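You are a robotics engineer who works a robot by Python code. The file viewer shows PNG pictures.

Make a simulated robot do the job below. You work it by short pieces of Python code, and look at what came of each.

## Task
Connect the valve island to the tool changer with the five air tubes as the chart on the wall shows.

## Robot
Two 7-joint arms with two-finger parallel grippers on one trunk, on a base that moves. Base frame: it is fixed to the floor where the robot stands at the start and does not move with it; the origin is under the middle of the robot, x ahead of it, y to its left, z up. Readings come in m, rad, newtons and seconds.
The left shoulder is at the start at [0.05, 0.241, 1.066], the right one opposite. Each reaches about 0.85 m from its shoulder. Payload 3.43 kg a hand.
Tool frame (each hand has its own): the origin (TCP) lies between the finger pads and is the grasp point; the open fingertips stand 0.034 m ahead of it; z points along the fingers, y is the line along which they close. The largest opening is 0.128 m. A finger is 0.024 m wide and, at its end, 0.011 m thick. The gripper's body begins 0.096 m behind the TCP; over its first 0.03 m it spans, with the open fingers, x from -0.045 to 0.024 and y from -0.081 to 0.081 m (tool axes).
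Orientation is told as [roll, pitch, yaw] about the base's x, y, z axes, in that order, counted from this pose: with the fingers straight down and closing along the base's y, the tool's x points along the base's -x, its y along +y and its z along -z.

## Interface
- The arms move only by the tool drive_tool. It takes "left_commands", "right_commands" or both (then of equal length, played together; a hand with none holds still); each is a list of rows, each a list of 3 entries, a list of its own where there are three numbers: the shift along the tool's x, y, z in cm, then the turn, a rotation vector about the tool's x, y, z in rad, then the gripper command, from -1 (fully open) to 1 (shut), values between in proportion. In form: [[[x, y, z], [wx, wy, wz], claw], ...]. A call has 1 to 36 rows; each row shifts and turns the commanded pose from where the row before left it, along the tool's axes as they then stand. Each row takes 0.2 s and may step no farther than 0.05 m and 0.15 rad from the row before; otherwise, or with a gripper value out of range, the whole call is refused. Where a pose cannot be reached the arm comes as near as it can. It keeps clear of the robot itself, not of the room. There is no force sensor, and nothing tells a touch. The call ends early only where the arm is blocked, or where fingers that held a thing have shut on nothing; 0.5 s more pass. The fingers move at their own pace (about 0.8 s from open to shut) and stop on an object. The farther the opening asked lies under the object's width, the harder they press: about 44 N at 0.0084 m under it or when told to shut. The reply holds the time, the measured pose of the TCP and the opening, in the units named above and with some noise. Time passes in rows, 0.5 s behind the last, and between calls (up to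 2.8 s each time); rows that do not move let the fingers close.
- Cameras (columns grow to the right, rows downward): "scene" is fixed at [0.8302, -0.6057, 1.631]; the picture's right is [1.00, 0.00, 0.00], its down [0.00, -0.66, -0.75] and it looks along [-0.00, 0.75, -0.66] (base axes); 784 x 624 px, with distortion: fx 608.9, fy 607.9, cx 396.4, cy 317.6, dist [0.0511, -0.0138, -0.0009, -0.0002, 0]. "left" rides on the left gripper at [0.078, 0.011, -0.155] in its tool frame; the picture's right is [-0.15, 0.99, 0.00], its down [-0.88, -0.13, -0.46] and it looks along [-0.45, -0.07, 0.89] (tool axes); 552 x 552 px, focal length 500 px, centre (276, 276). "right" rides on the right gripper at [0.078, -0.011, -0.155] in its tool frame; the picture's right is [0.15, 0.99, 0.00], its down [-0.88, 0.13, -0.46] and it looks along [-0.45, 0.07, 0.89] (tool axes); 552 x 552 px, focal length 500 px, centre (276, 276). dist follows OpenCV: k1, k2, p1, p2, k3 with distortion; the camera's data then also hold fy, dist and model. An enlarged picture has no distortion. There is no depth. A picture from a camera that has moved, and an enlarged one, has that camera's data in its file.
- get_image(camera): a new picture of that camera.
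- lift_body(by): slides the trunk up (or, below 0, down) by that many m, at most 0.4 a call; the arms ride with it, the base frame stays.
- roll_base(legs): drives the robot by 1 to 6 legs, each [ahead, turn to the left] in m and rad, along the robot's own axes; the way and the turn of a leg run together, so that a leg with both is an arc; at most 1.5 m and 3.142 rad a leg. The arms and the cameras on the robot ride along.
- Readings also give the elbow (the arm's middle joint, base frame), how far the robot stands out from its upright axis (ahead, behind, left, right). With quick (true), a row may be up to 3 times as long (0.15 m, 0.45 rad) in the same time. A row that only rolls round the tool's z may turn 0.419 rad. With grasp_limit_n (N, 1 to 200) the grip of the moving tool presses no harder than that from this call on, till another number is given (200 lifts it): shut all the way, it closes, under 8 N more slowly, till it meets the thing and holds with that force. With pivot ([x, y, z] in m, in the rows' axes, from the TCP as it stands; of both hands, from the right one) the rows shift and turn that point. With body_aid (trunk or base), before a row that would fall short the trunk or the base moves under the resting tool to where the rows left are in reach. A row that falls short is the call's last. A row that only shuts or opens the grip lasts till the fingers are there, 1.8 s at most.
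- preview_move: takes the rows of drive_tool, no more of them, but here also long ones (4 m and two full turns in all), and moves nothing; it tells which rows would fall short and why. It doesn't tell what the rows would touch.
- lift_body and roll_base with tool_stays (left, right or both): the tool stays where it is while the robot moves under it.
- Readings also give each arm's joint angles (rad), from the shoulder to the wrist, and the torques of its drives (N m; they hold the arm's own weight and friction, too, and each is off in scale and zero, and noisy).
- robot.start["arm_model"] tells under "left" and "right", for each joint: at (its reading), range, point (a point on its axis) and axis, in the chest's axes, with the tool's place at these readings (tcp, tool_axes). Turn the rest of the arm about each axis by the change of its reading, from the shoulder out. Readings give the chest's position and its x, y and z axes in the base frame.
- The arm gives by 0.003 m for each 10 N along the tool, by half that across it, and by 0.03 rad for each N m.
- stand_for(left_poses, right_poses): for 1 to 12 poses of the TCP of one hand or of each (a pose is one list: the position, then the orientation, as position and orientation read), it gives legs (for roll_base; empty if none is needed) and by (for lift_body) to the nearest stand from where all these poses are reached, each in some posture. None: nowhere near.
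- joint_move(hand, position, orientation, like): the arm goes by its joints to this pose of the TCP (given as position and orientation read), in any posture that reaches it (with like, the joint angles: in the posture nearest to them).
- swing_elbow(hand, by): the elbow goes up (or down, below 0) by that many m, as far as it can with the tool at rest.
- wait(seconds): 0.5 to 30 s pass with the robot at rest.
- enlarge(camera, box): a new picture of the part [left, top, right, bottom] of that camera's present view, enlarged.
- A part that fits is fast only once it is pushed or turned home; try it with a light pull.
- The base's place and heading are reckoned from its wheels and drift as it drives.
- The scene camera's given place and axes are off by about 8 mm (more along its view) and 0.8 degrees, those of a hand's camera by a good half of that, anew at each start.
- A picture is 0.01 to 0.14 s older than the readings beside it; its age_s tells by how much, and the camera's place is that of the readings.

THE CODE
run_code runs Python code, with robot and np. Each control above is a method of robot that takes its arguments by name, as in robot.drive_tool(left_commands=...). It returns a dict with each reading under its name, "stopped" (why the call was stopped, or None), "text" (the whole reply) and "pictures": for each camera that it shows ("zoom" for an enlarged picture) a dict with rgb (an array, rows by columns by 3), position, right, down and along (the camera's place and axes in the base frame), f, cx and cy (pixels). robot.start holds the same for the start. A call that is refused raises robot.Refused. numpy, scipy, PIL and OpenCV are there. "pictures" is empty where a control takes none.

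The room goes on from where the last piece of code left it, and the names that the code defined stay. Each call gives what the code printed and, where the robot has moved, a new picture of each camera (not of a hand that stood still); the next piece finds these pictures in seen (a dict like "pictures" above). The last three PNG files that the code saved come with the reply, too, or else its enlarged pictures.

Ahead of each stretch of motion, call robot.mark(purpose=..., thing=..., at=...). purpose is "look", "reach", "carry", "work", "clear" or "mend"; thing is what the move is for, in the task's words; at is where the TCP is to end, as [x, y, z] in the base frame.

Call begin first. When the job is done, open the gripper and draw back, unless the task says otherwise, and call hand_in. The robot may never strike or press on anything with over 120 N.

Request:
begin()

```text
The code runs in /workdir/runs/start0.
t: 0.0
left_position: [0.4143, 0.1477, 1.0775]
left_orientation: [-0.001, 0.001, 0.001]
left_width: 0.1278
left_joint angles: [1.986, 0.567, -1.323, 1.62, -1.162, 2.002, -1.953]
left_joint torques: [7.07, -2.13, 5.28, -2.39, 0.11, 0.04, -0.02]
left_elbow: [0.2967, 0.3895, 1.1822]
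right_position: [0.4771, -0.1728, 1.012]
right_orientation: [0.001, 0.0, 0.0]
right_width: 0.1279
right_joint angles: [1.733, 0.565, -1.222, 1.524, -1.442, 2.011, -2.131]
right_joint torques: [14.16, -0.91, 5.01, 0.1, -0.11, 0.04, -0.16]
right_elbow: [0.3177, -0.3937, 1.1177]
trunk travel left (down, up): [-0.237, 0.164]
robot x, y, heading: [-0.0, 0.0025, 0.002]
stands out: [0.525, 0.28, 0.459, 0.463]
chest position: [0.0001, 0.0002, 1.0666]
chest axes: [[1.0, 0.0, 0.0], [0.0, 1.0, 0.0], [0.0, 0.0, 1.0]]
at 0 s; pictures: scene, right, left
```

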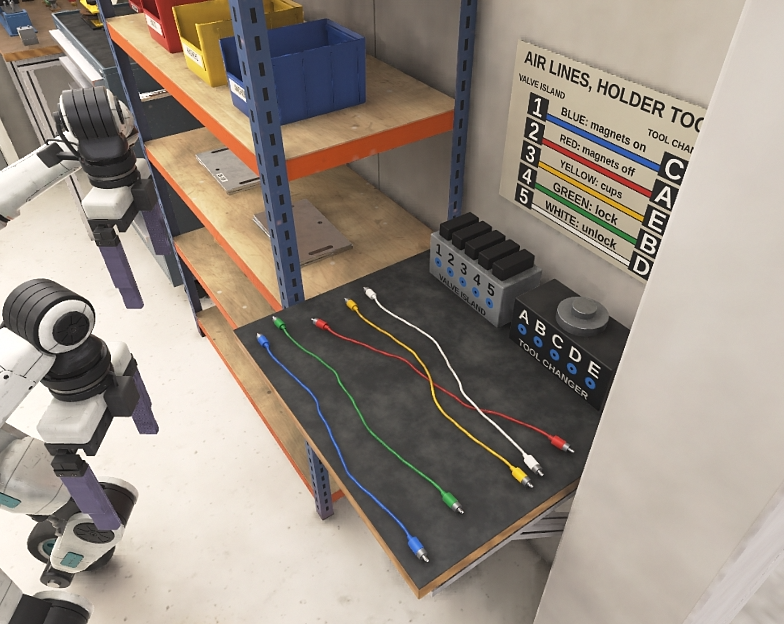

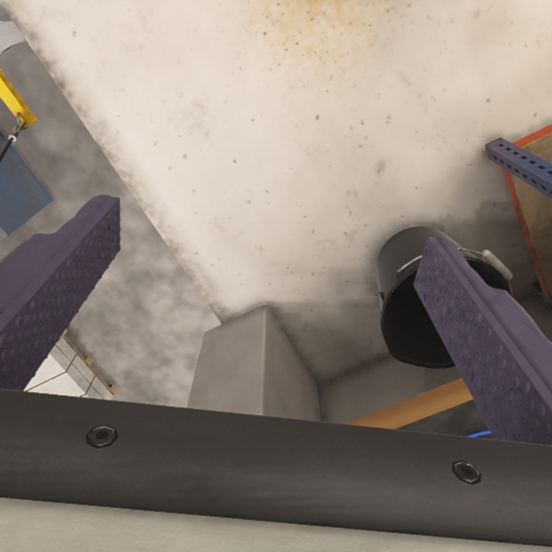

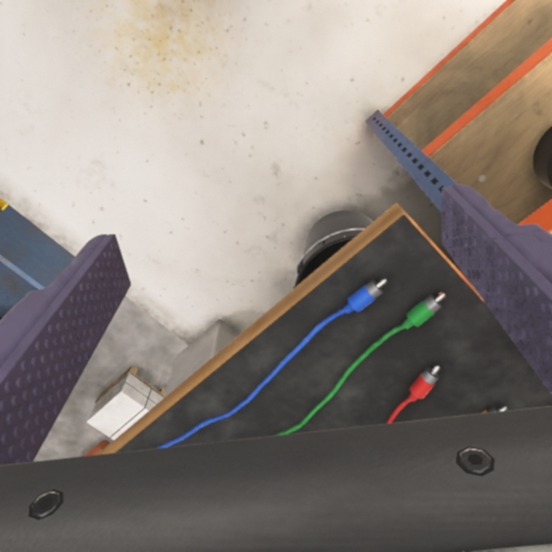

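```python
import json
print(robot.start.keys())
print(json.dumps(robot.start['arm_model'], default=lambda o: np.array(o).tolist()))
for k,p in robot.start['pictures'].items():
    print(k, {a:(b if a!='rgb' else b.shape) for a,b in p.items()})
r1=robot.enlarge(camera='scene', box=[490,30,730,290])
r2=robot.enlarge(camera='scene', box=[415,200,635,420])
r3=robot.enlarge(camera='scene', box=[230,260,620,610])
print(r1['text'])
print({a:(b if a!='rgb' else b.shape) for a,b in r1['pictures']['zoom'].items()})
```

```text
dict_keys(['stopped', 'text', 't', 'left_position', 'left_orientation', 'left_width', 'left_joint angles', 'left_joint torques', 'left_elbow', 'right_position', 'right_orientation', 'right_width', 'right_joint angles', 'right_joint torques', 'right_elbow', 'trunk travel left (down, up)', 'robot x, y, heading', 'stands out', 'chest position', 'chest axes', 'pictures', 'arm_model'])
{"left": {"at": [1.98653, 0.56741, -1.32279, 1.61897, -1.16256, 2.00207, -1.95355], "range": [[-1.15192, 2.96706], [-0.40143, 2.56563], [-2.56563, 2.56563], [0.03491, 2.51327], [-2.86234, 2.86234], [-2.00713, 2.00713], [-3.00197, 3.00197]], "point": [[0.05, 0.1768, 0.0], [0.05, 0.2412, 0.0], [0.1217, 0.2911, 0.0317], [0.2967, 0.3914, 0.1143], [0.3451, 0.3205, 0.1616], [0.4145, 0.1486, 0.2469], [0.4145, 0.1486, 0.1919]], "axis": [[0.0, -1.0, 0.0], [-0.4038, 0.0, 0.9148], [-0.7715, -0.5374, -0.3405], [0.5122, -0.2071, -0.8335], [-0.3399, 0.8424, -0.4181], [0.9273, 0.3744, 0.0004], [-0.0005, 0.0, 1.0]], "slides": [false, false, false, false, false, false, false], "tcp": [0.4146, 0.1487, 0.0109], "tool_axes": [[-1.0, -0.001, -0.0005], [-0.001, 1.0, 0.0], [0.0005, 0.0, -1.0]]}, "right": {"at": [1.73311, 0.56566, -1.22191, 1.52297, -1.44251, 2.00992, -2.13122], "range": [[-1.15192, 2.96706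], [-0.40143, 2.56563], [-2.56563, 2.56563], [0.03491, 2.51327], [-2.86234, 2.86234], [-2.00713, 2.00713], [-3.00197, 3.00197]], "point": [[0.05, -0.1767, 0.0], [0.05, -0.2411, 0.0], [0.1275, -0.291, 0.0127], [0.3171, -0.3914, 0.0507], [0.3795, -0.3293, 0.0938], [0.4777, -0.1728, 0.1804], [0.4777, -0.1729, 0.1254]], "axis": [[0.0, -1.0, 0.0], [0.1616, 0.0, -0.9869], [0.8332, -0.5359, 0.1364], [-0.3327, -0.2887, 0.8978], [0.4812, 0.7668, 0.4248], [-0.847, 0.5316, -0.0003], [0.0001, -0.0005, -1.0]], "slides": [false, false, false, false, false, false, false], "tcp": [0.4777, -0.173, -0.0556], "tool_axes": [[-1.0, 0.0, -0.0001], [0.0, 1.0, -0.0005], [0.0001, -0.0005, -1.0]]}}
scene {'position': array([ 0.8302, -0.6057,  1.631 ]), 'right': array([1.    , 0.0035, 0.    ]), 'down': array([ 0.0024, -0.6642, -0.7475]), 'along': array([-0.0027,  0.7475, -0.6642]), 'f': 608.9, 'cx': 396.4, 'cy': 317.6, 'fy': 607.9, 'dist': array([ 0.0511, -0.0138, -0.0009, -0.0002,  0.    ]), 'model': 'radial', 'age_s': 0.056, 'rgb': (624, 784, 3)}
right {'position': array([ 0.399 , -0.185 ,  1.1658]), 'right': array([-0.1482,  0.9889, -0.001 ]), 'down': array([0.8802, 0.1323, 0.4558]), 'along': array([ 0.4509,  0.0666, -0.8901]), 'f': 500.0, 'cx': 276.0, 'cy': 276.0, 'age_s': 0.052, 'rgb': (552, 552, 3)}
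left {'position': array([0.3381, 0.161 , 1.2314]), 'right': array([0.1452, 0.9894, 0.0012]), 'down': array([ 0.8802, -0.1296,  0.4567]), 'along': array([ 0.452 , -0.0652, -0.8896]), 'f': 500.0, 'cx': 276.0, 'cy': 276.0, 'age_s': 0.043, 'rgb': (552, 552, 3)}
2.45 times; it has an f, cx and cy of its own
{'position': array([ 0.8302, -0.6057,  1.631 ]), 'right': array([1.    , 0.0035, 0.    ]), 'down': array([ 0.0024, -0.6642, -0.7475]), 'along': array([-0.0027,  0.7475, -0.6642]), 'f': 1490.3, 'cx': -124.1, 'cy': 696.0, 'age_s': 0.056, 'rgb': (630, 784, 3)}
at 0 s; pictures: 002_zoom.png, 003_zoom.png, 004_zoom.png
```

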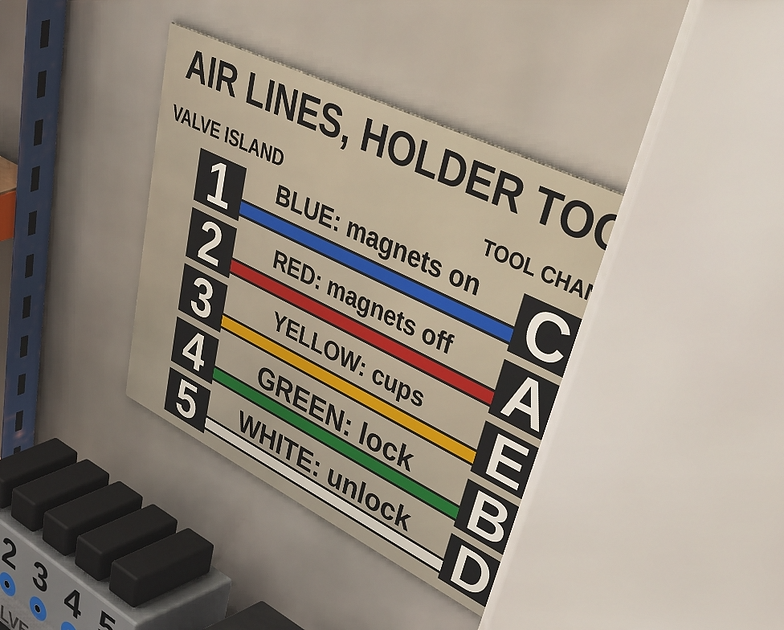

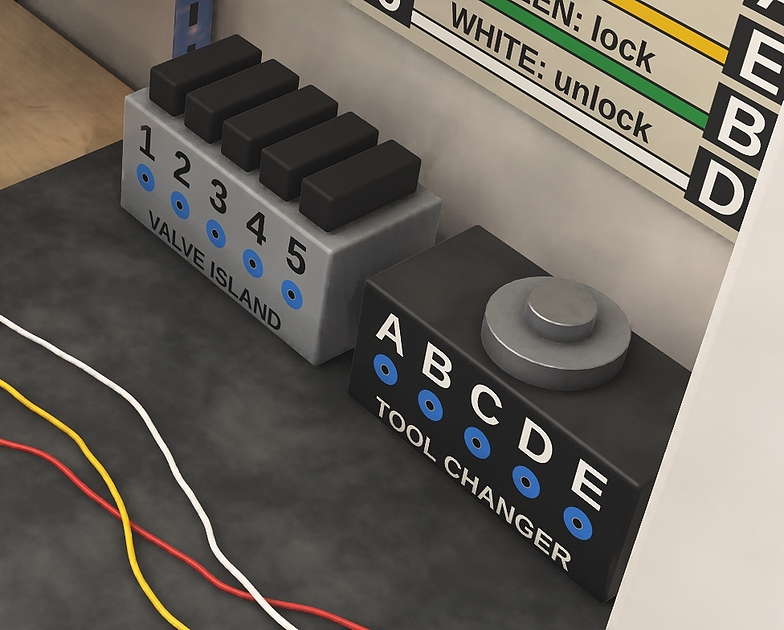

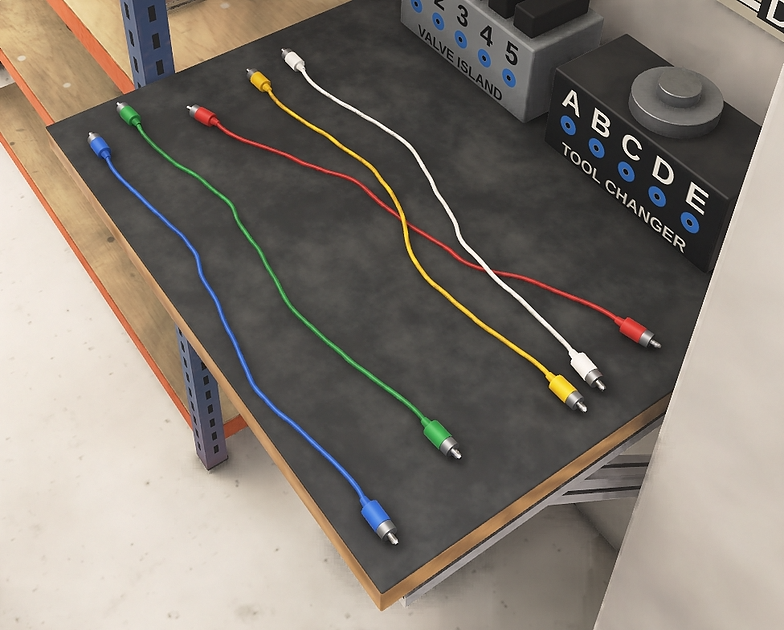

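```python
import cv2, os
from PIL import Image
from scipy.spatial.transform import Rotation as Rot
np.set_printoptions(precision=4, suppress=True, linewidth=160)
def Z(cam, box):
    return robot.enlarge(camera=cam, box=box)['pictures']['zoom']
def save(p,name):
    Image.fromarray(p['rgb'] if isinstance(p,dict) else p).save(name)
zA=Z('scene',[230,270,390,390]); zB=Z('scene',[390,420,590,600]); zL=Z('left',[320,190,540,430])
save(zA,'a.png');save(zB,'b.png');save(zL,'c.png')
for z in (zA,zB,zL): print(z['f'],z['cx'],z['cy'],z['rgb'].shape)
```

```text
2995.1 815.1 253.7 (630, 784, 3)
2150.8 63.2 -360.4 (630, 784, 3)
1150.0 -78.2 197.8 (552, 552, 3)
at 0 s; pictures: a.png, b.png, c.png
```

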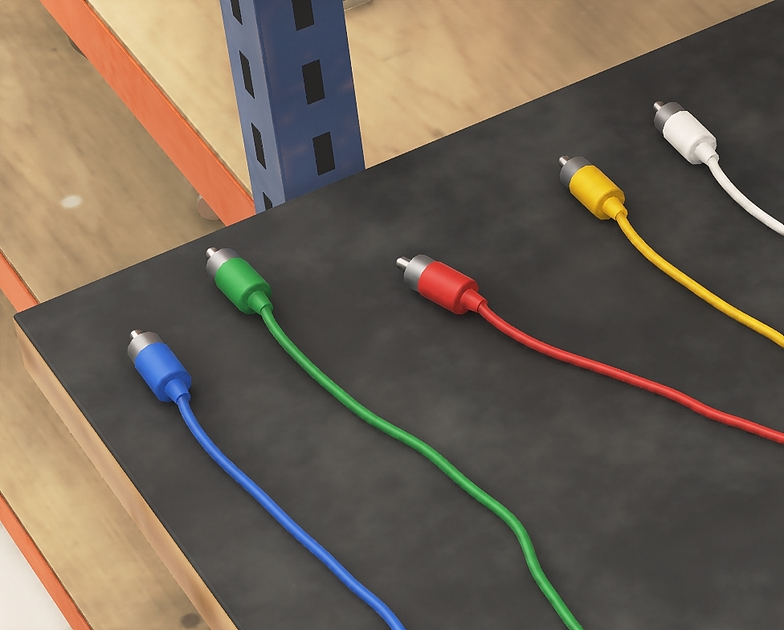

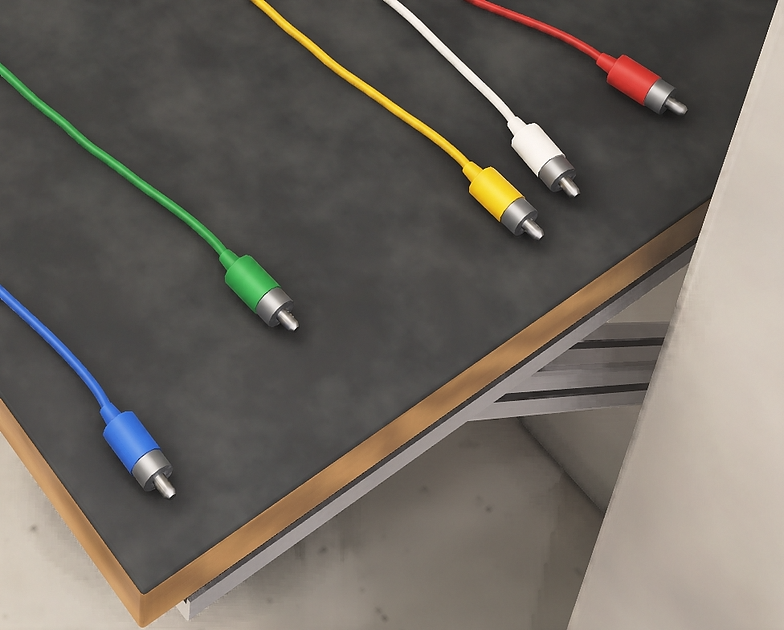

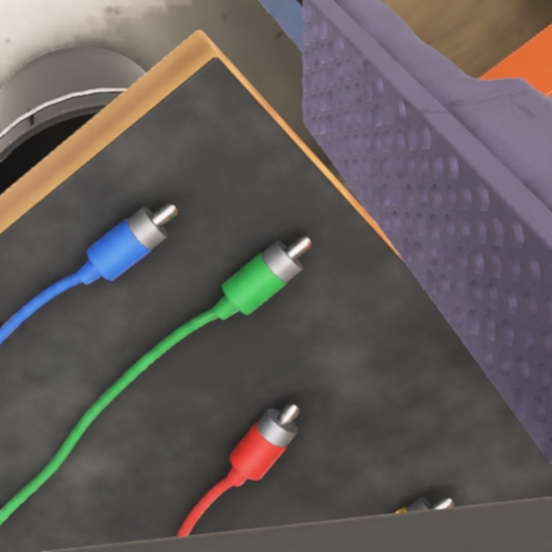

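```python
def ray(p,u,v):
    if 'dist' in p and p['dist'] is not None:
        K=np.array([[p['f'],0,p['cx']],[0,p.get('fy',p['f']),p['cy']],[0,0,1.]])
        x,y=cv2.undistortPoints(np.array([[[u,v]]],float),K,np.array(p['dist']))[0,0]
    else:
        x=(u-p['cx'])/p['f']; y=(v-p['cy'])/p['f']
    d=np.array(p['along'])+x*np.array(p['right'])+y*np.array(p['down'])
    return np.array(p['position']), d/np.linalg.norm(d)
def proj(p,X):
    X=np.atleast_2d(X)-p['position']
    x=X@p['right']/(X@p['along']); y=X@p['down']/(X@p['along'])
    if 'dist' in p and p['dist'] is not None:
        k1,k2,p1,p2,k3=p['dist']; r2=x*x+y*y; s=1+k1*r2+k2*r2*r2+k3*r2**3
        x,y=x*s+2*p1*x*y+p2*(r2+2*x*x), y*s+p1*(r2+2*y*y)+2*p2*x*y
    return np.stack([p['cx']+p['f']*x,p['cy']+p.get('fy',p['f'])*y],1).squeeze()
def tri(rays):
    A=np.zeros((3,3));b=np.zeros(3)
    for o,d in rays:
        M=np.eye(3)-np.outer(d,d);A+=M;b+=M@o
    X=np.linalg.solve(A,b)
    return X,[np.linalg.norm(np.cross(X-o,d)) for o,d in rays]
def onz(p,u,v,z):
    o,d=ray(p,u,v);return o+d*(z-o[2])/d[2]
for n,a,b in [('corner',(14,314),(216,57)),('bluetip',(134,333),(175,209)),('greentip',(210,250),(309,241)),('redtip',(398,261),(295,407)),('blue rear',(183,399),(82,277)),('green rear',(266,310),(218,312)),('red rear',(482,306),(231,481))]:
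    print(n,tri([ray(zA,*a),ray(zL,*b)]))
```

```text
corner (array([0.5071, 0.2532, 0.828 ]), [np.float64(0.0074250850726984416), np.float64(0.007425085072698546)])
bluetip (array([0.5613, 0.232 , 0.8393]), [np.float64(0.005576117262290194), np.float64(0.00557611726229013)])
greentip (array([0.5834, 0.2834, 0.8373]), [np.float64(0.004477955391419939), np.float64(0.0044779553914201095)])
redtip (array([0.6606, 0.2759, 0.8402]), [np.float64(0.00267447541847265), np.float64(0.0026744754184727442)])
blue rear (array([0.5862, 0.1939, 0.8408]), [np.float64(0.005980805809086145), np.float64(0.005980805809086227)])
green rear (array([0.6109, 0.2467, 0.8386]), [np.float64(0.004650548701592544), np.float64(0.004650548701592708)])
red rear (array([0.6963, 0.2479, 0.8416]), [np.float64(0.0028897755919582743), np.float64(0.002889775591958411)])
at 0 s; pictures: none, as the robot has not moved
```

```python
S=robot.start['pictures']['scene']; z2=r2['pictures']['zoom']; z3=r3['pictures']['zoom']; z1=r1['pictures']['zoom']
ZT=0.83
c0=onz(zA,14,314,ZT); c1=onz(zB,141,594,ZT); c2=onz(zB,709,195,ZT); c3=onz(zA,773,2,ZT)
print(c0,c1,c2,c3, np.linalg.norm(c1-c0))
for a,b in ((c0,c1),(c1,c2),(c0,c3)): print(np.degrees(np.arctan2(*(b-a)[[1,0]])))
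for n,uv in dict(vL=(122,206),vR=(316,365),tL=(349,394),tR=(606,601)).items():
    print(n,onz(z2,*uv,ZT))
pl={'blueL':(zA,(134,333),(183,399)),'greenL':(zA,(210,250),(266,310)),'redL':(zA,(398,261),(482,306)),'yellowL':(zA,(561,158),(622,216)),'whiteL':(zA,(656,104),(713,161)),
'blueR':(zB,(172,495),(106,407)),'greenR':(zB,(296,328),(224,254)),'yellowR':(zB,(541,236),(468,166)),'whiteR':(zB,(576,193),(512,120)),'redR':(zB,(685,111),(600,58))}
for n,(z,a,b) in pl.items():
    A=onz(z,*a,ZT+.009);B=onz(z,*b,ZT+.009)
    print(n,A,B,np.linalg.norm(A-B),np.degrees(np.arctan2(*(A-B)[[1,0]])))
zV=Z('scene',[420,230,530,330]); zT=Z('scene',[505,295,625,415]); zP=Z('scene',[390,515,450,575])
save(zV,'a.png');save(zT,'b.png');save(zP,'c.png')
```

```text
[0.5117 0.2589 0.83  ] [ 0.858  -0.2414  0.83  ] [ 1.1088 -0.0665  0.83  ] [0.8076 0.4642 0.83  ] 0.6085106328206434
-55.3108501853378
34.88978358052789
34.74713686882968
vL [0.8988 0.444  0.83  ]
vR [1.0239 0.267  0.83  ]
tL [1.0424 0.2385 0.83  ]
tR [1.1703 0.0614 0.83  ]
blueL [0.5638 0.2386 0.839 ] [0.5887 0.2022 0.839 ] 0.04400595418272169 124.33642163802486
greenL [0.5857 0.287  0.839 ] [0.613  0.2518 0.839 ] 0.04451374417118984 127.80583662012634
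redL [0.6614 0.2807 0.839 ] [0.697  0.2544 0.839 ] 0.04426540884138569 143.62211121121504
yellowL [0.7218 0.3448 0.839 ] [0.7489 0.3083 0.839 ] 0.04543850956023677 126.59168442334641
whiteL [0.7595 0.3805 0.839 ] [0.7847 0.343  0.839 ] 0.04507731982923713 123.89244355612837
blueR [ 0.8704 -0.2074  0.839 ] [ 0.8456 -0.1713  0.839 ] 0.04384897255669645 -55.44790883599568
greenR [ 0.9234 -0.1364  0.839 ] [ 0.8958 -0.1022  0.839 ] 0.04396634460805846 -51.19903458999251
yellowR [ 1.0302 -0.093   0.839 ] [ 1.0042 -0.0582  0.839 ] 0.043492693466911106 -53.18928955160079
whiteR [ 1.0487 -0.0718  0.839 ] [ 1.027  -0.0341  0.839 ] 0.043512632208013 -59.99236487328418
redR [ 1.1046 -0.029   0.839 ] [ 1.0722 -0.      0.839 ] 0.04353600996463142 -41.761923565322185
at 0 s; pictures: a.png, b.png, c.png
```

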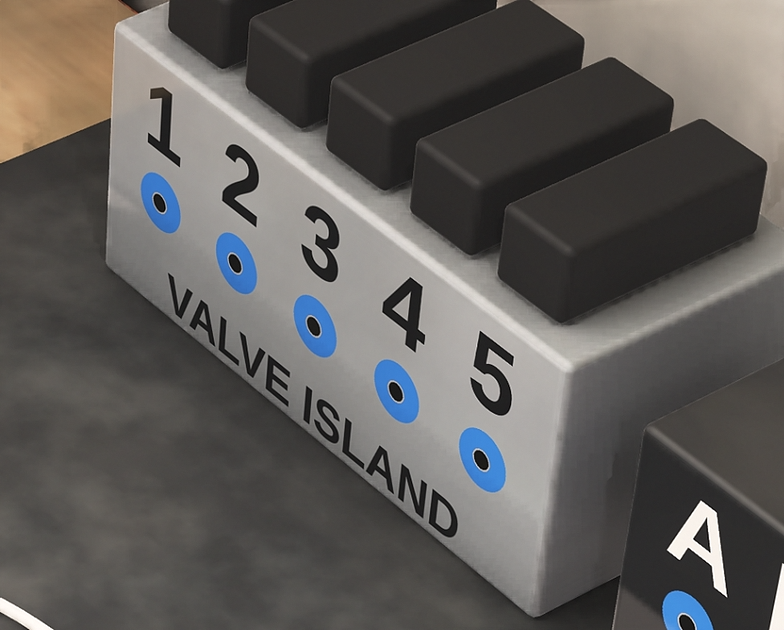

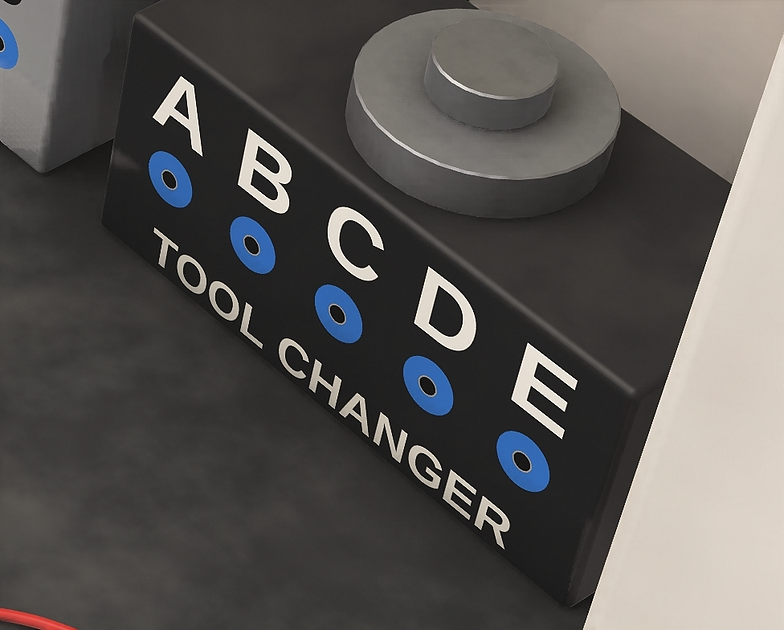

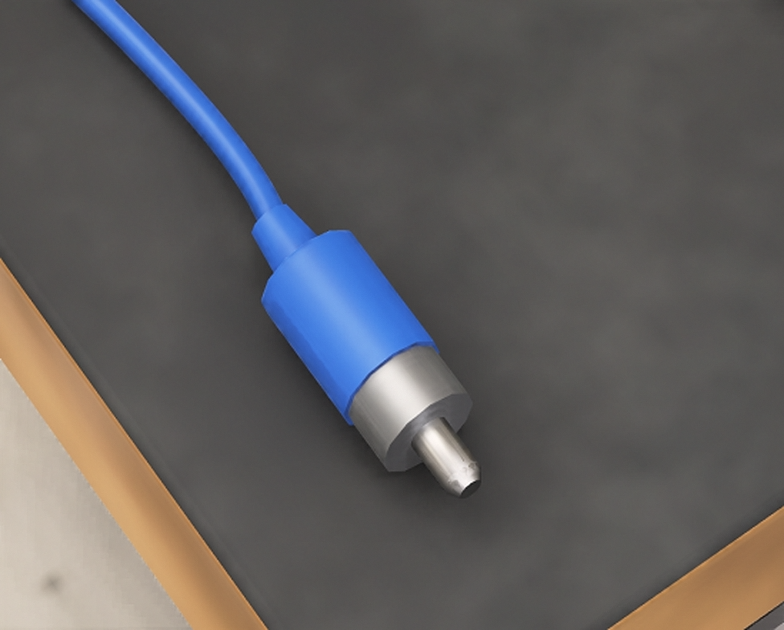

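```python
TH=np.radians(34.9)
RB=Rot.from_euler('z',TH).as_matrix(); OB=np.array([c0[0],c0[1],0])
def toB(X): return (np.array(X)-OB)@RB
def frB(X): return OB+np.array(X)@RB.T
def onplane(p,u,v,P,n):
    o,d=ray(p,u,v);return o+d*((P-o)@n)/(d@n)
for n,uv in dict(vL=(122,206),vR=(316,365),tL=(349,394),tR=(606,601)).items():
    print(n,toB(onz(z2,*uv,ZT)))
Pf=frB([0.4235,0,0]); nx=RB[:,0]
pv=[(160,202),(235,263),(314,326),(396,391),(482,460)]; pt=[(169,180),(252,245),(338,314),(428,386),(522,461)]
for n,uv in zip('12345',pv): print(n,toB(onplane(zV,*uv,Pf,nx)))
for n,uv in zip('ABCDE',pt): print(n,toB(onplane(zT,*uv,Pf,nx)))
print('top',toB(onplane(zV,118,24,Pf,nx)),toB(onplane(zV,570,368,Pf,nx)),toB(onplane(zT,633,392,Pf,nx)))
print('ring',toB(onplane(zT,515,431,Pf,nx)),toB(onplane(zT,532,492,Pf,nx)),'hole',toB(onplane(zT,519,451,Pf,nx)),toB(onplane(zT,525,471,Pf,nx)))
for n,(z,a,b) in pl.items():
    A=toB(onz(z,*a,ZT+.009));B=toB(onz(z,*b,ZT+.009))
    print(n,A,B,np.degrees(np.arctan2(*(A-B)[[1,0]])))
print('plug')
for uv in [(470,489),(431,433),(393,384),(306,265),(268,218),(262,300),(350,231),(386,471),(472,400),(412,441),(442,419)]:
    print(uv,toB(onz(zP,*uv,ZT+.008)))
print('robot',toB([0,0,0]),'cam',toB(S['position']))
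print('shelf post foot',toB(onz(S,325,518,0)))
L0=robot.start['pictures']['left'];R0=robot.start['pictures']['right']
print('post foot L',toB(onz(L0,374,117,0)),'R',toB(onz(R0,492,146,0)))
print('pillar R',[toB(onz(R0,*uv,0)) for uv in [(204,331),(266,305),(319,386),(380,360)]])
print('pillar L',[toB(onz(L0,*uv,0)) for uv in [(178,352),(220,321)]])
print('bucket',[toB(onz(R0,*uv,0)) for uv in [(378,262),(420,226)]], toB(onz(L0,345,210,0)))
for uv in [(745,0),(534,622)]:
    o,d=ray(S,*uv); print(toB(o),d@RB)
```

```text
vL [ 0.4234 -0.0696  0.83  ]
vR [ 0.4247 -0.2864  0.83  ]
tL [ 0.4236 -0.3204  0.83  ]
tR [ 0.4272 -0.5388  0.83  ]
1 [ 0.4235 -0.0952  0.8724]
2 [ 0.4235 -0.1352  0.8721]
3 [ 0.4235 -0.1757  0.8722]
4 [ 0.4235 -0.2159  0.8725]
5 [ 0.4235 -0.2565  0.8725]
A [ 0.4235 -0.3465  0.8719]
B [ 0.4235 -0.3872  0.8726]
C [ 0.4235 -0.4276  0.8726]
D [ 0.4235 -0.4679  0.8726]
E [ 0.4235 -0.5081  0.8727]
top [ 0.4235 -0.0687  0.9282] [ 0.4235 -0.2866  0.9286] [ 0.4235 -0.5364  0.9291]
ring [ 0.4235 -0.5027  0.8819] [ 0.4235 -0.5147  0.8641] hole [ 0.4235 -0.5061  0.8756] [ 0.4235 -0.5101  0.8699]
blueL [ 0.0311 -0.0465  0.839 ] [ 0.0307 -0.0906  0.839 ] 89.43642163802488
greenL [ 0.0768 -0.0193  0.839 ] [ 0.0791 -0.0638  0.839 ] 92.90583662012637
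redL [ 0.1353 -0.0678  0.839 ] [ 0.1495 -0.1097  0.839 ] 108.72211121121505
yellowL [ 0.2215 -0.0498  0.839 ] [ 0.2228 -0.0953  0.839 ] 91.69168442334644
whiteL [ 0.2728 -0.0421  0.839 ] [ 0.272  -0.0872  0.839 ] 88.99244355612835
blueR [ 0.0274 -0.5877  0.839 ] [ 0.0277 -0.5439  0.839 ] -90.34790883599565
greenR [ 0.1115 -0.5598  0.839 ] [ 0.1085 -0.516   0.839 ] -86.09903458999254
yellowR [ 0.2239 -0.5854  0.839 ] [ 0.2225 -0.5419  0.839 ] -88.08928955160077
whiteR [ 0.2513 -0.5785  0.839 ] [ 0.255  -0.5351  0.839 ] -94.89236487328418
redR [ 0.3216 -0.5754  0.839 ] [ 0.3116 -0.533   0.839 ] -76.66192356532217
plug
(470, 489) [ 0.0273 -0.588   0.838 ]
(431, 433) [ 0.0277 -0.5792  0.838 ]
(393, 384) [ 0.0276 -0.5711  0.838 ]
(306, 265) [ 0.028  -0.5515  0.838 ]
(268, 218) [ 0.0277 -0.5433  0.838 ]
(262, 300) [ 0.0204 -0.5521  0.838 ]
(350, 231) [ 0.0355 -0.5509  0.838 ]
(386, 471) [ 0.02  -0.58   0.838]
(472, 400) [ 0.0347 -0.5786  0.838 ]
(412, 441) [ 0.0251 -0.5787  0.838 ]
(442, 419) [ 0.03   -0.5785  0.838 ]
robot [-0.5678  0.0804  0.    ] cam [-0.2334 -0.8914  1.631 ]
shelf post foot [0.1353 0.0088 0.    ]
post foot L [ 0.1131  0.0483 -0.    ] R [0.107  0.0312 0.    ]
pillar R [array([ 0.2529, -0.8213,  0.    ]), array([ 0.2547, -0.6292,  0.    ]), array([ 0.571 , -0.6143,  0.    ]), array([ 0.5624, -0.4191,  0.    ])]
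pillar L [array([ 0.2483, -0.8028,  0.    ]), array([ 0.2587, -0.6319,  0.    ])]
bucket [array([ 0.2684, -0.3119,  0.    ]), array([ 0.2217, -0.1823,  0.    ])] [ 0.2457 -0.1509  0.    ]
[-0.2334 -0.8914  1.631 ] [ 0.8594  0.4585 -0.2264]
[-0.2334 -0.8914  1.631 ] [ 0.3709  0.1911 -0.9088]
at 0 s; pictures: none, as the robot has not moved
```

```python
AM=robot.start['arm_model']
def fk(side,q,full=False):
    m=AM[side]; R=np.eye(3); t=np.zeros(3); pts=[];axs=[]
    for i in range(7):
        a=np.array(m['axis'][i]);a=a/np.linalg.norm(a); p=np.array(m['point'][i])
        pts.append(R@p+t); axs.append(R@a)
        Ri=Rot.from_rotvec(a*(q[i]-m['at'][i])).as_matrix()
        t=R@(p-Ri@p)+t; R=R@Ri
    P=R@np.array(m['tcp'])+t; RR=R@np.array(m['tool_axes']).T
    return (P,RR,np.array(pts),np.array(axs)) if full else (P,RR)
R0t=np.diag([-1.,1,-1])
def rpy2R(o): return Rot.from_euler('xyz',o).as_matrix()@R0t
def R2rpy(R): return Rot.from_matrix(R@R0t).as_euler('xyz')
for s in ('left','right'):
    P,R,pts,_=fk(s,robot.start[s+'_joint angles'],True); print(P+robot.start['chest position'],R2rpy(R),np.linalg.norm(pts[3]-pts[1]),np.linalg.norm(pts[5]-pts[3]))
pv_=robot.preview_move(left_commands=[[[-10,0,15],[0,0,0],-1]])
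print(pv_)
py=frB([0,0.02,0]); ny=RB[:,1]
for uv in [(286,163),(454,108),(288,180),(303,292),(285,298),(470,100),(460,100)]:
    print(uv,toB(onplane(S,*uv,py,ny)))
px=frB([0.115,0,0])
for uv in [(108,18),(146,145),(175,235),(278,290),(232,10),(222,40),(235,110)]:
    print(uv,toB(onplane(S,*uv,px,nx)))
zS=Z('scene',[90,0,490,330]); save(zS,'a.png')
zG=Z('scene',[0,260,220,550]); save(zG,'b.png')
zG2=Z('scene',[0,70,220,320]); save(zG2,'c.png')
```

```text
[0.4144 0.1487 1.0771] [0.0006 0.0004 0.0002] 0.31062102261208274 0.3006849501003334
[ 0.4773 -0.1726  1.0109] [-0.0017  0.0007  0.0016] 0.31064930372216626 0.300666606472206
{'stopped': None, 'text': 'every row is in reach', 'every row is in reach': '', 'pictures': {}}
(286, 163) [0.1638 0.02   1.1247]
(454, 108) [0.5367 0.02   1.1336]
(288, 180) [0.1632 0.02   1.0921]
(303, 292) [0.1632 0.02   0.8353]
(285, 298) [0.1225 0.02   0.8384]
(470, 100) [0.5771 0.02   1.1401]
(460, 100) [0.5508 0.02   1.1463]
(108, 18) [0.115  0.8653 1.1638]
(146, 145) [0.115  0.8712 0.8287]
(175, 235) [0.115  0.8408 0.5387]
(278, 290) [0.115  0.0316 0.8551]
(232, 10) [0.115  0.0236 1.3735]
(222, 40) [0.115  0.0875 1.3167]
(235, 110) [0.115  0.0882 1.2061]
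at 0 s; pictures: scene, a.png, b.png, c.png
```

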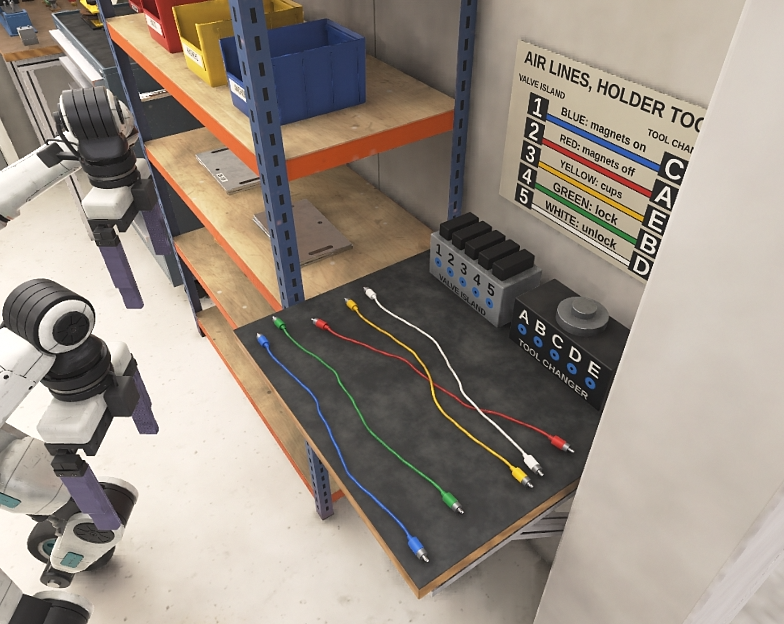

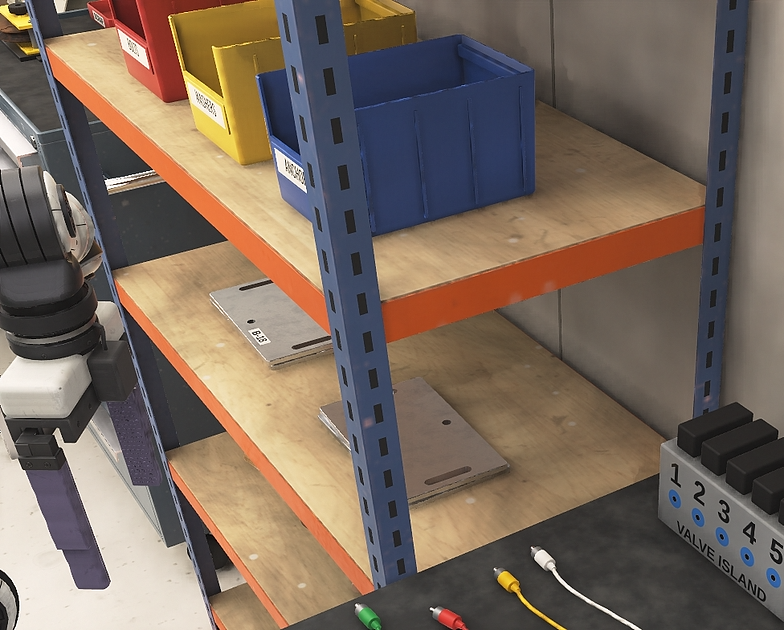

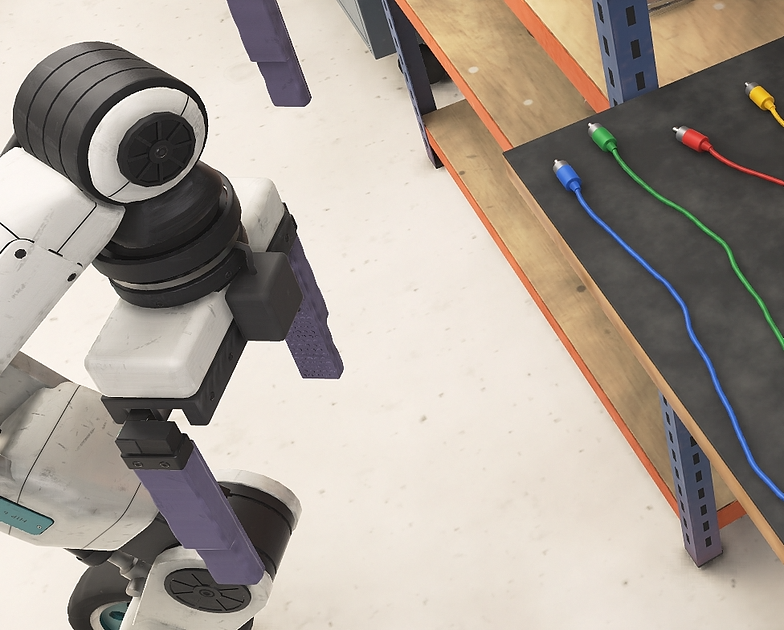

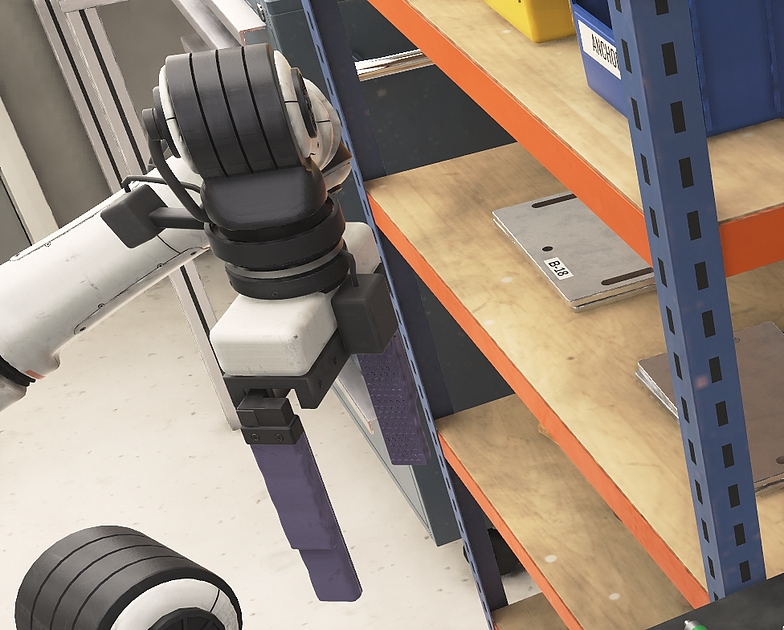

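```python
from scipy.optimize import least_squares
def Rtool(yaw,tilt):  # plug direction yaw (tip = -x of the tool), fingers leaning toward the tip by tilt
    return Rot.from_euler('z',yaw).as_matrix()@Rot.from_euler('y',-tilt).as_matrix()@R0t
def elbow_at(side,P,R,sw):
    sg=1 if side=='left' else -1
    Sx=np.array([0.05,sg*0.2412,0]); W=P-0.236*R[:,2]; d=np.linalg.norm(W-Sx); a,b=0.3106,0.3007
    if d>a+b-0.003: return None
    n=(W-Sx)/d; l=(a*a-b*b+d*d)/(2*d); h=np.sqrt(a*a-l*l)
    dn=np.array([0,0,-1.]); dn=dn-n*(dn@n); dn/=np.linalg.norm(dn); out=sg*np.cross(n,dn)
    return Sx+l*n+h*(np.cos(sw)*dn+np.sin(sw)*out)
def swivel(side,q):
    P,R,pts,_=fk(side,q,True); e0=elbow_at(side,P,R,0);e1=elbow_at(side,P,R,np.pi/2);e2=elbow_at(side,P,R,np.pi);c=(e0+e2)/2
    return np.arctan2((pts[3]-c)@(e1-c),(pts[3]-c)@(e0-c))
def ik(side,P,R,sw,q0):
    E=elbow_at(side,P,R,sw)
    if E is None: return None
    q=np.array(q0,float)
    for it in range(60):
        p,r,pts,axs=fk(side,q,True)
        e=np.r_[P-p,0.3*Rot.from_matrix(R@r.T).as_rotvec(),0.5*(E-pts[3])]
        J=np.zeros((9,7))
        J[:3]=np.cross(axs,p-pts).T;J[3:6]=0.3*axs.T;J[6:,:3]=0.5*np.cross(axs[:3],pts[3]-pts[:3]).T
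        dq=np.linalg.solve(J.T@J+1e-5*np.eye(7),J.T@e); m=np.abs(dq).max()
        q+=dq*min(1,0.4/m)
        if m<1e-3: break
    return q
def clear(ptsB):
    # distance of the link axes to shelf (x>0.11,y>0.015) and pillar (x>0.25,y<-0.615)
    L=[ptsB[i]+(ptsB[j]-ptsB[i])*t for i,j in ((1,3),(3,4),(4,5)) for t in np.linspace(0,1,10)]
    L=np.array(L)
    d1=np.hypot(np.maximum(0.11-L[:,0],0),np.maximum(0.015-L[:,1],0)); d2=np.hypot(np.maximum(0.25-L[:,0],0),np.maximum(L[:,1]+0.615,0))
    return min(d1.min(),d2.min())
PB={}
for n,(z,a,b) in pl.items():
    A=toB(onz(z,*a,ZT+.008));B=toB(onz(z,*b,ZT+.008)); d=(A-B)/np.linalg.norm(A-B)
    PB[n]=(A-0.027*d,np.arctan2(d[1],d[0]))
print([np.degrees(swivel(s,robot.start[s+'_joint angles'])) for s in ('left','right')])
def study(sx,sy,sz,tilt):
    ch=np.array([sx,sy,sz]); print('stand',ch,'tilt',tilt)
    for side in ('left','right'):
        k=side[0].upper()
        items=[(n,)+PB[n] for n in PB if n[-1]==k]+[('port%.2f'%y,np.array([0.405,y,0.872]),0.) for y in ((-0.095,-0.256) if k=='L' else (-0.346,-0.508))]
        rg=np.array(AM[side]['range'])
        for n,G,yaw in items:
            R=Rtool(yaw,np.radians(tilt)); P=G-0.029*R[:,2]-ch; s=''
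            q=robot.start[side+'_joint angles']
            for sw in (100,80,60,40,20,0):
                qq=ik(side,P,R,np.radians(sw),q)
                if qq is None: s+=' none';continue
                q=qq; mg=np.minimum(q-rg[:,0],rg[:,1]-q); pts=fk(side,q,True)[2]+ch
                s+=' | %3d j%d %5.2f c%.3f'%(sw,mg.argmin(),mg.min(),clear(pts))
            print('%-10s'%n,s)
study(-0.24,-0.34,1.22,20)
study(-0.27,-0.34,1.22,25)
```

```text
[np.float64(85.75509452966533), np.float64(76.5835056343771)]
stand [-0.24 -0.34  1.22] tilt 20
blueL       | 100 j3  0.14 c0.069 |  80 j5  0.12 c0.098 |  60 j5 -0.13 c0.128 |  40 j5 -0.32 c0.160 |  20 j5 -0.38 c0.188 |   0 j4 -0.74 c0.195
greenL      | 100 j3  0.29 c0.056 |  80 j5  0.14 c0.074 |  60 j5 -0.11 c0.096 |  40 j5 -0.28 c0.120 |  20 j5 -0.35 c0.144 |   0 j4 -0.74 c0.153
redL        | 100 j5  0.42 c0.007 |  80 j5  0.15 c0.021 |  60 j5 -0.09 c0.047 |  40 j5 -0.28 c0.085 |  20 j5 -0.37 c0.132 |   0 j4 -0.69 c0.175
yellowL     | 100 j5  0.45 c0.000 |  80 j5  0.21 c0.004 |  60 j5  0.01 c0.029 |  40 j5 -0.13 c0.066 |  20 j4 -0.28 c0.112 |   0 j4 -0.69 c0.161
whiteL      | 100 j5  0.48 c0.000 |  80 j5  0.27 c0.001 |  60 j5  0.09 c0.022 |  40 j5 -0.03 c0.057 |  20 j4 -0.29 c0.103 |   0 j4 -0.67 c0.151
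port-0.10   | 100 j6  0.61 c0.000 |  80 j6  0.53 c0.000 |  60 j6  0.41 c0.000 |  40 j6  0.25 c0.024 |  20 j4  0.02 c0.065 |   0 j4 -0.28 c0.110
port-0.26   | 100 j1  0.64 c0.059 |  80 j1  0.65 c0.056 |  60 j4  0.50 c0.072 |  40 j4  0.22 c0.104 |  20 j4 -0.08 c0.148 |   0 j4 -0.38 c0.198
blueR       | 100 j3  0.19 c0.181 |  80 j5  0.12 c0.209 |  60 j5 -0.15 c0.238 |  40 j5 -0.35 c0.259 |  20 j5 -0.44 c0.265 |   0 j4 -0.74 c0.265
greenR      | 100 j5  0.42 c0.146 |  80 j5  0.14 c0.163 |  60 j5 -0.11 c0.185 |  40 j5 -0.29 c0.208 |  20 j5 -0.37 c0.225 |   0 j4 -0.73 c0.226
yellowR     | 100 j5  0.45 c0.087 |  80 j5  0.21 c0.094 |  60 j5  0.01 c0.107 |  40 j5 -0.14 c0.124 |  20 j4 -0.28 c0.141 |   0 j4 -0.69 c0.150
whiteR      | 100 j5  0.44 c0.070 |  80 j5  0.22 c0.076 |  60 j5  0.04 c0.089 |  40 j5 -0.10 c0.108 |  20 j4 -0.26 c0.129 |   0 j4 -0.66 c0.146
redR        | 100 j5  0.52 c0.059 |  80 j5  0.33 c0.065 |  60 j5  0.18 c0.077 |  40 j4  0.07 c0.096 |  20 j4 -0.29 c0.118 |   0 j4 -0.65 c0.139
port-0.35   | 100 j1  0.41 c0.124 |  80 j1  0.42 c0.125 |  60 j1  0.38 c0.138 |  40 j4  0.19 c0.159 |  20 j4 -0.12 c0.187 |   0 j4 -0.42 c0.217
port-0.51   | 100 j6  0.75 c0.031 |  80 j6  0.67 c0.033 |  60 j4  0.53 c0.042 |  40 j4  0.26 c0.057 |  20 j4 -0.03 c0.077 |   0 j4 -0.33 c0.097
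stand [-0.27 -0.34  1.22] tilt 25
blueL       | 100 j3  0.27 c0.075 |  80 j5  0.06 c0.103 |  60 j5 -0.19 c0.135 |  40 j5 -0.36 c0.170 |  20 j4 -0.40 c0.203 |   0 j4 -0.84 c0.215
greenL      | 100 j5  0.35 c0.063 |  80 j5  0.08 c0.081 |  60 j5 -0.15 c0.104 |  40 j5 -0.31 c0.132 |  20 j4 -0.40 c0.160 |   0 j4 -0.83 c0.174
redL        | 100 j5  0.34 c0.028 |  80 j5  0.09 c0.039 |  60 j5 -0.13 c0.064 |  40 j5 -0.29 c0.101 |  20 j5 -0.34 c0.147 |   0 j4 -0.77 c0.190
yellowL     | 100 j5  0.39 c0.022 |  80 j5  0.18 c0.030 |  60 j5  0.00 c0.053 |  40 j5 -0.11 c0.088 |  20 j4 -0.38 c0.131 |   0 j4 -0.77 c0.176
whiteL      | 100 j5  0.43 c0.025 |  80 j5  0.25 c0.031 |  60 j5  0.10 c0.051 |  40 j4 -0.00 c0.083 |  20 j4 -0.38 c0.123 |   0 j4 -0.75 c0.166
port-0.10   | 100 j6  0.62 c0.000 |  80 j6  0.53 c0.000 |  60 j6  0.40 c0.006 |  40 j6  0.24 c0.034 |  20 j4  0.00 c0.071 |   0 j4 -0.28 c0.110
port-0.26   | 100 j1  0.61 c0.072 |  80 j1  0.63 c0.073 |  60 j4  0.44 c0.090 |  40 j4  0.16 c0.122 |  20 j4 -0.12 c0.162 |   0 j4 -0.40 c0.206
blueR       | 100 j3  0.32 c0.193 |  80 j5  0.06 c0.218 |  60 j5 -0.20 c0.245 |  40 j5 -0.39 c0.268 |  20 j5 -0.46 c0.277 |   0 j4 -0.84 c0.277
greenR      | 100 j5  0.35 c0.160 |  80 j5  0.08 c0.176 |  60 j5 -0.15 c0.198 |  40 j5 -0.31 c0.222 |  20 j4 -0.36 c0.241 |   0 j4 -0.81 c0.244
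yellowR     | 100 j5  0.39 c0.106 |  80 j5  0.17 c0.113 |  60 j5 -0.00 c0.125 |  40 j5 -0.12 c0.143 |  20 j4 -0.37 c0.160 |   0 j4 -0.77 c0.170
whiteR      | 100 j5  0.38 c0.094 |  80 j5  0.20 c0.099 |  60 j5  0.04 c0.111 |  40 j5 -0.06 c0.129 |  20 j4 -0.35 c0.148 |   0 j4 -0.74 c0.164
redR        | 100 j5  0.49 c0.090 |  80 j5  0.34 c0.093 |  60 j5  0.21 c0.105 |  40 j4 -0.02 c0.121 |  20 j4 -0.38 c0.140 |   0 j4 -0.73 c0.158
port-0.35   | 100 j1  0.37 c0.147 |  80 j1  0.39 c0.149 |  60 j1  0.35 c0.159 |  40 j4  0.13 c0.178 |  20 j4 -0.16 c0.203 |   0 j4 -0.46 c0.227
port-0.51   | 100 j6  0.76 c0.049 |  80 j6  0.67 c0.052 |  60 j4  0.47 c0.059 |  40 j4  0.21 c0.071 |  20 j4 -0.06 c0.086 |   0 j4 -0.34 c0.100
at 0 s; pictures: none, as the robot has not moved
```

```python
PY={'1':-0.0952,'2':-0.1352,'3':-0.1757,'4':-0.2159,'5':-0.2565,'A':-0.3465,'B':-0.3872,'C':-0.4276,'D':-0.4679,'E':-0.5081}
def Rtool(yaw,tilt,roll=0.):  # roll>0 (about the plug axis) leans the wrist to the plug's right
    return Rot.from_euler('z',yaw).as_matrix()@Rot.from_euler('x',roll).as_matrix()@Rot.from_euler('y',-tilt).as_matrix()@R0t
def quick(sx,sy,hd,sz,tilt,sw,assign,rolls={}):
    Rh=Rot.from_euler('z',np.radians(hd)).as_matrix(); ch=np.array([sx,sy,sz]); out={}
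    for side,names in assign.items():
        sg=1 if side=='left' else -1
        for n in names:
            G,yaw=PB[n] if n in PB else (np.array([0.408,PY[n],0.872]),0.)
            R=Rtool(yaw,np.radians(tilt),np.radians(rolls.get(n,0))); P=G-0.029*R[:,2]
            Pc=(P-ch)@Rh; Rc=Rh.T@R
            E=elbow_at(side,Pc,Rc,np.radians(sw)); Sx=np.array([0.05,sg*0.2412,0]); W=Pc-0.236*Rc[:,2]
            d=np.linalg.norm(W-Sx)
            if E is None or d>0.59 or d<0.26: return None
            pts=np.array([Sx,Sx,Sx,E,(E+W)/2,W])@Rh.T+ch
            out[n]=round(clear(pts),3)
    return out
Ls=[n for n in PB if n[-1]=='L']+list('12345'); Rs=[n for n in PB if n[-1]=='R']+list('ABCDE')
for name,assign,ys in (('both',{'left':Ls,'right':Rs},np.arange(-0.6,-0.2,0.02)),('left',{'left':Ls+Rs},np.arange(-0.8,-0.3,0.05)),('right',{'right':Ls+Rs},np.arange(-0.3,0.2,0.05))):
  for tilt in (20,30):
    res=[]
    for sx in np.arange(-0.38,-0.17,0.02):
        for sy in ys:
            for hd in (-10,0,5,10,20):
                o=quick(sx,sy,hd,1.20,tilt,80,assign,{'1':15,'2':10,'E':-15,'D':-8})
                if o: res.append((min(o.values()),round(sx,2),round(sy,2),hd,o))
    res.sort(key=lambda r:-r[0])
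    print(name,tilt)
    for r in res[:3]: print(r[:4],{k:float(v) for k,v in r[4].items() if v<r[0]+0.03})
```

```text
both 20
(np.float64(0.057), np.float64(-0.26), np.float64(-0.4), 5) {'redL': 0.076, 'yellowL': 0.061, 'whiteL': 0.057, '1': 0.07, '2': 0.077, '3': 0.076, 'whiteR': 0.074, 'redR': 0.063, 'C': 0.077, 'D': 0.074, 'E': 0.068}
(np.float64(0.057), np.float64(-0.26), np.float64(-0.38), 10) {'redL': 0.077, 'yellowL': 0.063, 'whiteL': 0.064, '1': 0.085, 'whiteR': 0.069, 'redR': 0.057, 'B': 0.085, 'C': 0.065, 'D': 0.062, 'E': 0.058}
(np.float64(0.054), np.float64(-0.26), np.float64(-0.4), 10) {'yellowL': 0.071, 'whiteL': 0.072, 'whiteR': 0.066, 'redR': 0.054, 'C': 0.062, 'D': 0.06, 'E': 0.055}
both 30
(np.float64(0.088), np.float64(-0.3), np.float64(-0.38), 10) {'redL': 0.112, 'yellowL': 0.111, '1': 0.098, '2': 0.11, '3': 0.11, 'whiteR': 0.107, 'redR': 0.104, 'C': 0.098, 'D': 0.094, 'E': 0.088}
(np.float64(0.085), np.float64(-0.3), np.float64(-0.4), 10) {'1': 0.106, 'whiteR': 0.105, 'redR': 0.103, 'C': 0.096, 'D': 0.092, 'E': 0.085}
(np.float64(0.083), np.float64(-0.3), np.float64(-0.42), 10) {'whiteR': 0.104, 'redR': 0.102, 'C': 0.094, 'D': 0.09, 'E': 0.083}
left 20
(np.float64(0.15), np.float64(-0.3), np.float64(-0.6), -10) {'greenL': 0.153, 'redL': 0.166, 'yellowL': 0.156, 'whiteL': 0.16, '1': 0.175, 'yellowR': 0.15, 'whiteR': 0.154, 'redR': 0.154, 'E': 0.171}
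(np.float64(0.15), np.float64(-0.28), np.float64(-0.6), -10) {'greenL': 0.153, 'redL': 0.164, 'yellowL': 0.151, 'whiteL': 0.152, '1': 0.167, '2': 0.173, '3': 0.171, 'yellowR': 0.15, 'whiteR': 0.154, 'redR': 0.154, 'E': 0.171}
(np.float64(0.15), np.float64(-0.28), np.float64(-0.6), 0) {'greenL': 0.153, 'redL': 0.165, 'yellowL': 0.155, 'whiteL': 0.162, '1': 0.175, 'yellowR': 0.15, 'whiteR': 0.154, 'redR': 0.154, 'E': 0.171}
left 30
(np.float64(0.166), np.float64(-0.34), np.float64(-0.6), -10) {'greenL': 0.191, 'redL': 0.195, 'yellowL': 0.191, '1': 0.17, '2': 0.187, '3': 0.187, 'yellowR': 0.192, 'redR': 0.195, 'C': 0.187, 'D': 0.179, 'E': 0.166}
(np.float64(0.166), np.float64(-0.32), np.float64(-0.65), -10) {'greenL': 0.194, '1': 0.17, '2': 0.19, '3': 0.191, 'yellowR': 0.192, 'redR': 0.195, 'C': 0.187, 'D': 0.179, 'E': 0.166}
(np.float64(0.166), np.float64(-0.32), np.float64(-0.6), -10) {'greenL': 0.19, 'redL': 0.19, 'yellowL': 0.184, 'whiteL': 0.189, '1': 0.167, '2': 0.176, '3': 0.176, '4': 0.193, 'yellowR': 0.192, 'redR': 0.195, 'C': 0.187, 'D': 0.179, 'E': 0.166}
right 20
(np.float64(0.15), np.float64(-0.36), np.float64(-0.05), 20) {'greenL': 0.153, 'whiteL': 0.174, '1': 0.175, 'yellowR': 0.15, 'whiteR': 0.153, 'redR': 0.154, 'E': 0.171}
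(np.float64(0.15), np.float64(-0.34), np.float64(-0.05), 20) {'greenL': 0.153, 'whiteL': 0.174, '1': 0.175, 'yellowR': 0.15, 'whiteR': 0.151, 'redR': 0.152, 'C': 0.179, 'D': 0.175, 'E': 0.168}
(np.float64(0.15), np.float64(-0.34), np.float64(-0.0), 20) {'greenL': 0.153, 'whiteL': 0.174, '1': 0.175, 'yellowR': 0.15, 'whiteR': 0.154, 'redR': 0.154, 'E': 0.171}
right 30
(np.float64(0.166), np.float64(-0.36), np.float64(-0.05), 10) {'greenL': 0.194, '1': 0.17, '2': 0.19, '3': 0.191, 'yellowR': 0.191, 'whiteR': 0.192, 'redR': 0.194, 'C': 0.184, 'D': 0.177, 'E': 0.166}
(np.float64(0.166), np.float64(-0.36), np.float64(-0.0), 20) {'greenL': 0.194, '1': 0.17, '2': 0.19, '3': 0.191, 'yellowR': 0.192, 'whiteR': 0.195, 'redR': 0.195, 'C': 0.187, 'D': 0.179, 'E': 0.166}
(np.float64(0.166), np.float64(-0.34), np.float64(-0.0), 10) {'greenL': 0.194, '1': 0.17, '2': 0.19, '3': 0.191, 'yellowR': 0.192, 'whiteR': 0.195, 'redR': 0.195, 'C': 0.187, 'D': 0.179, 'E': 0.166}
at 0 s; pictures: none, as the robot has not moved
```

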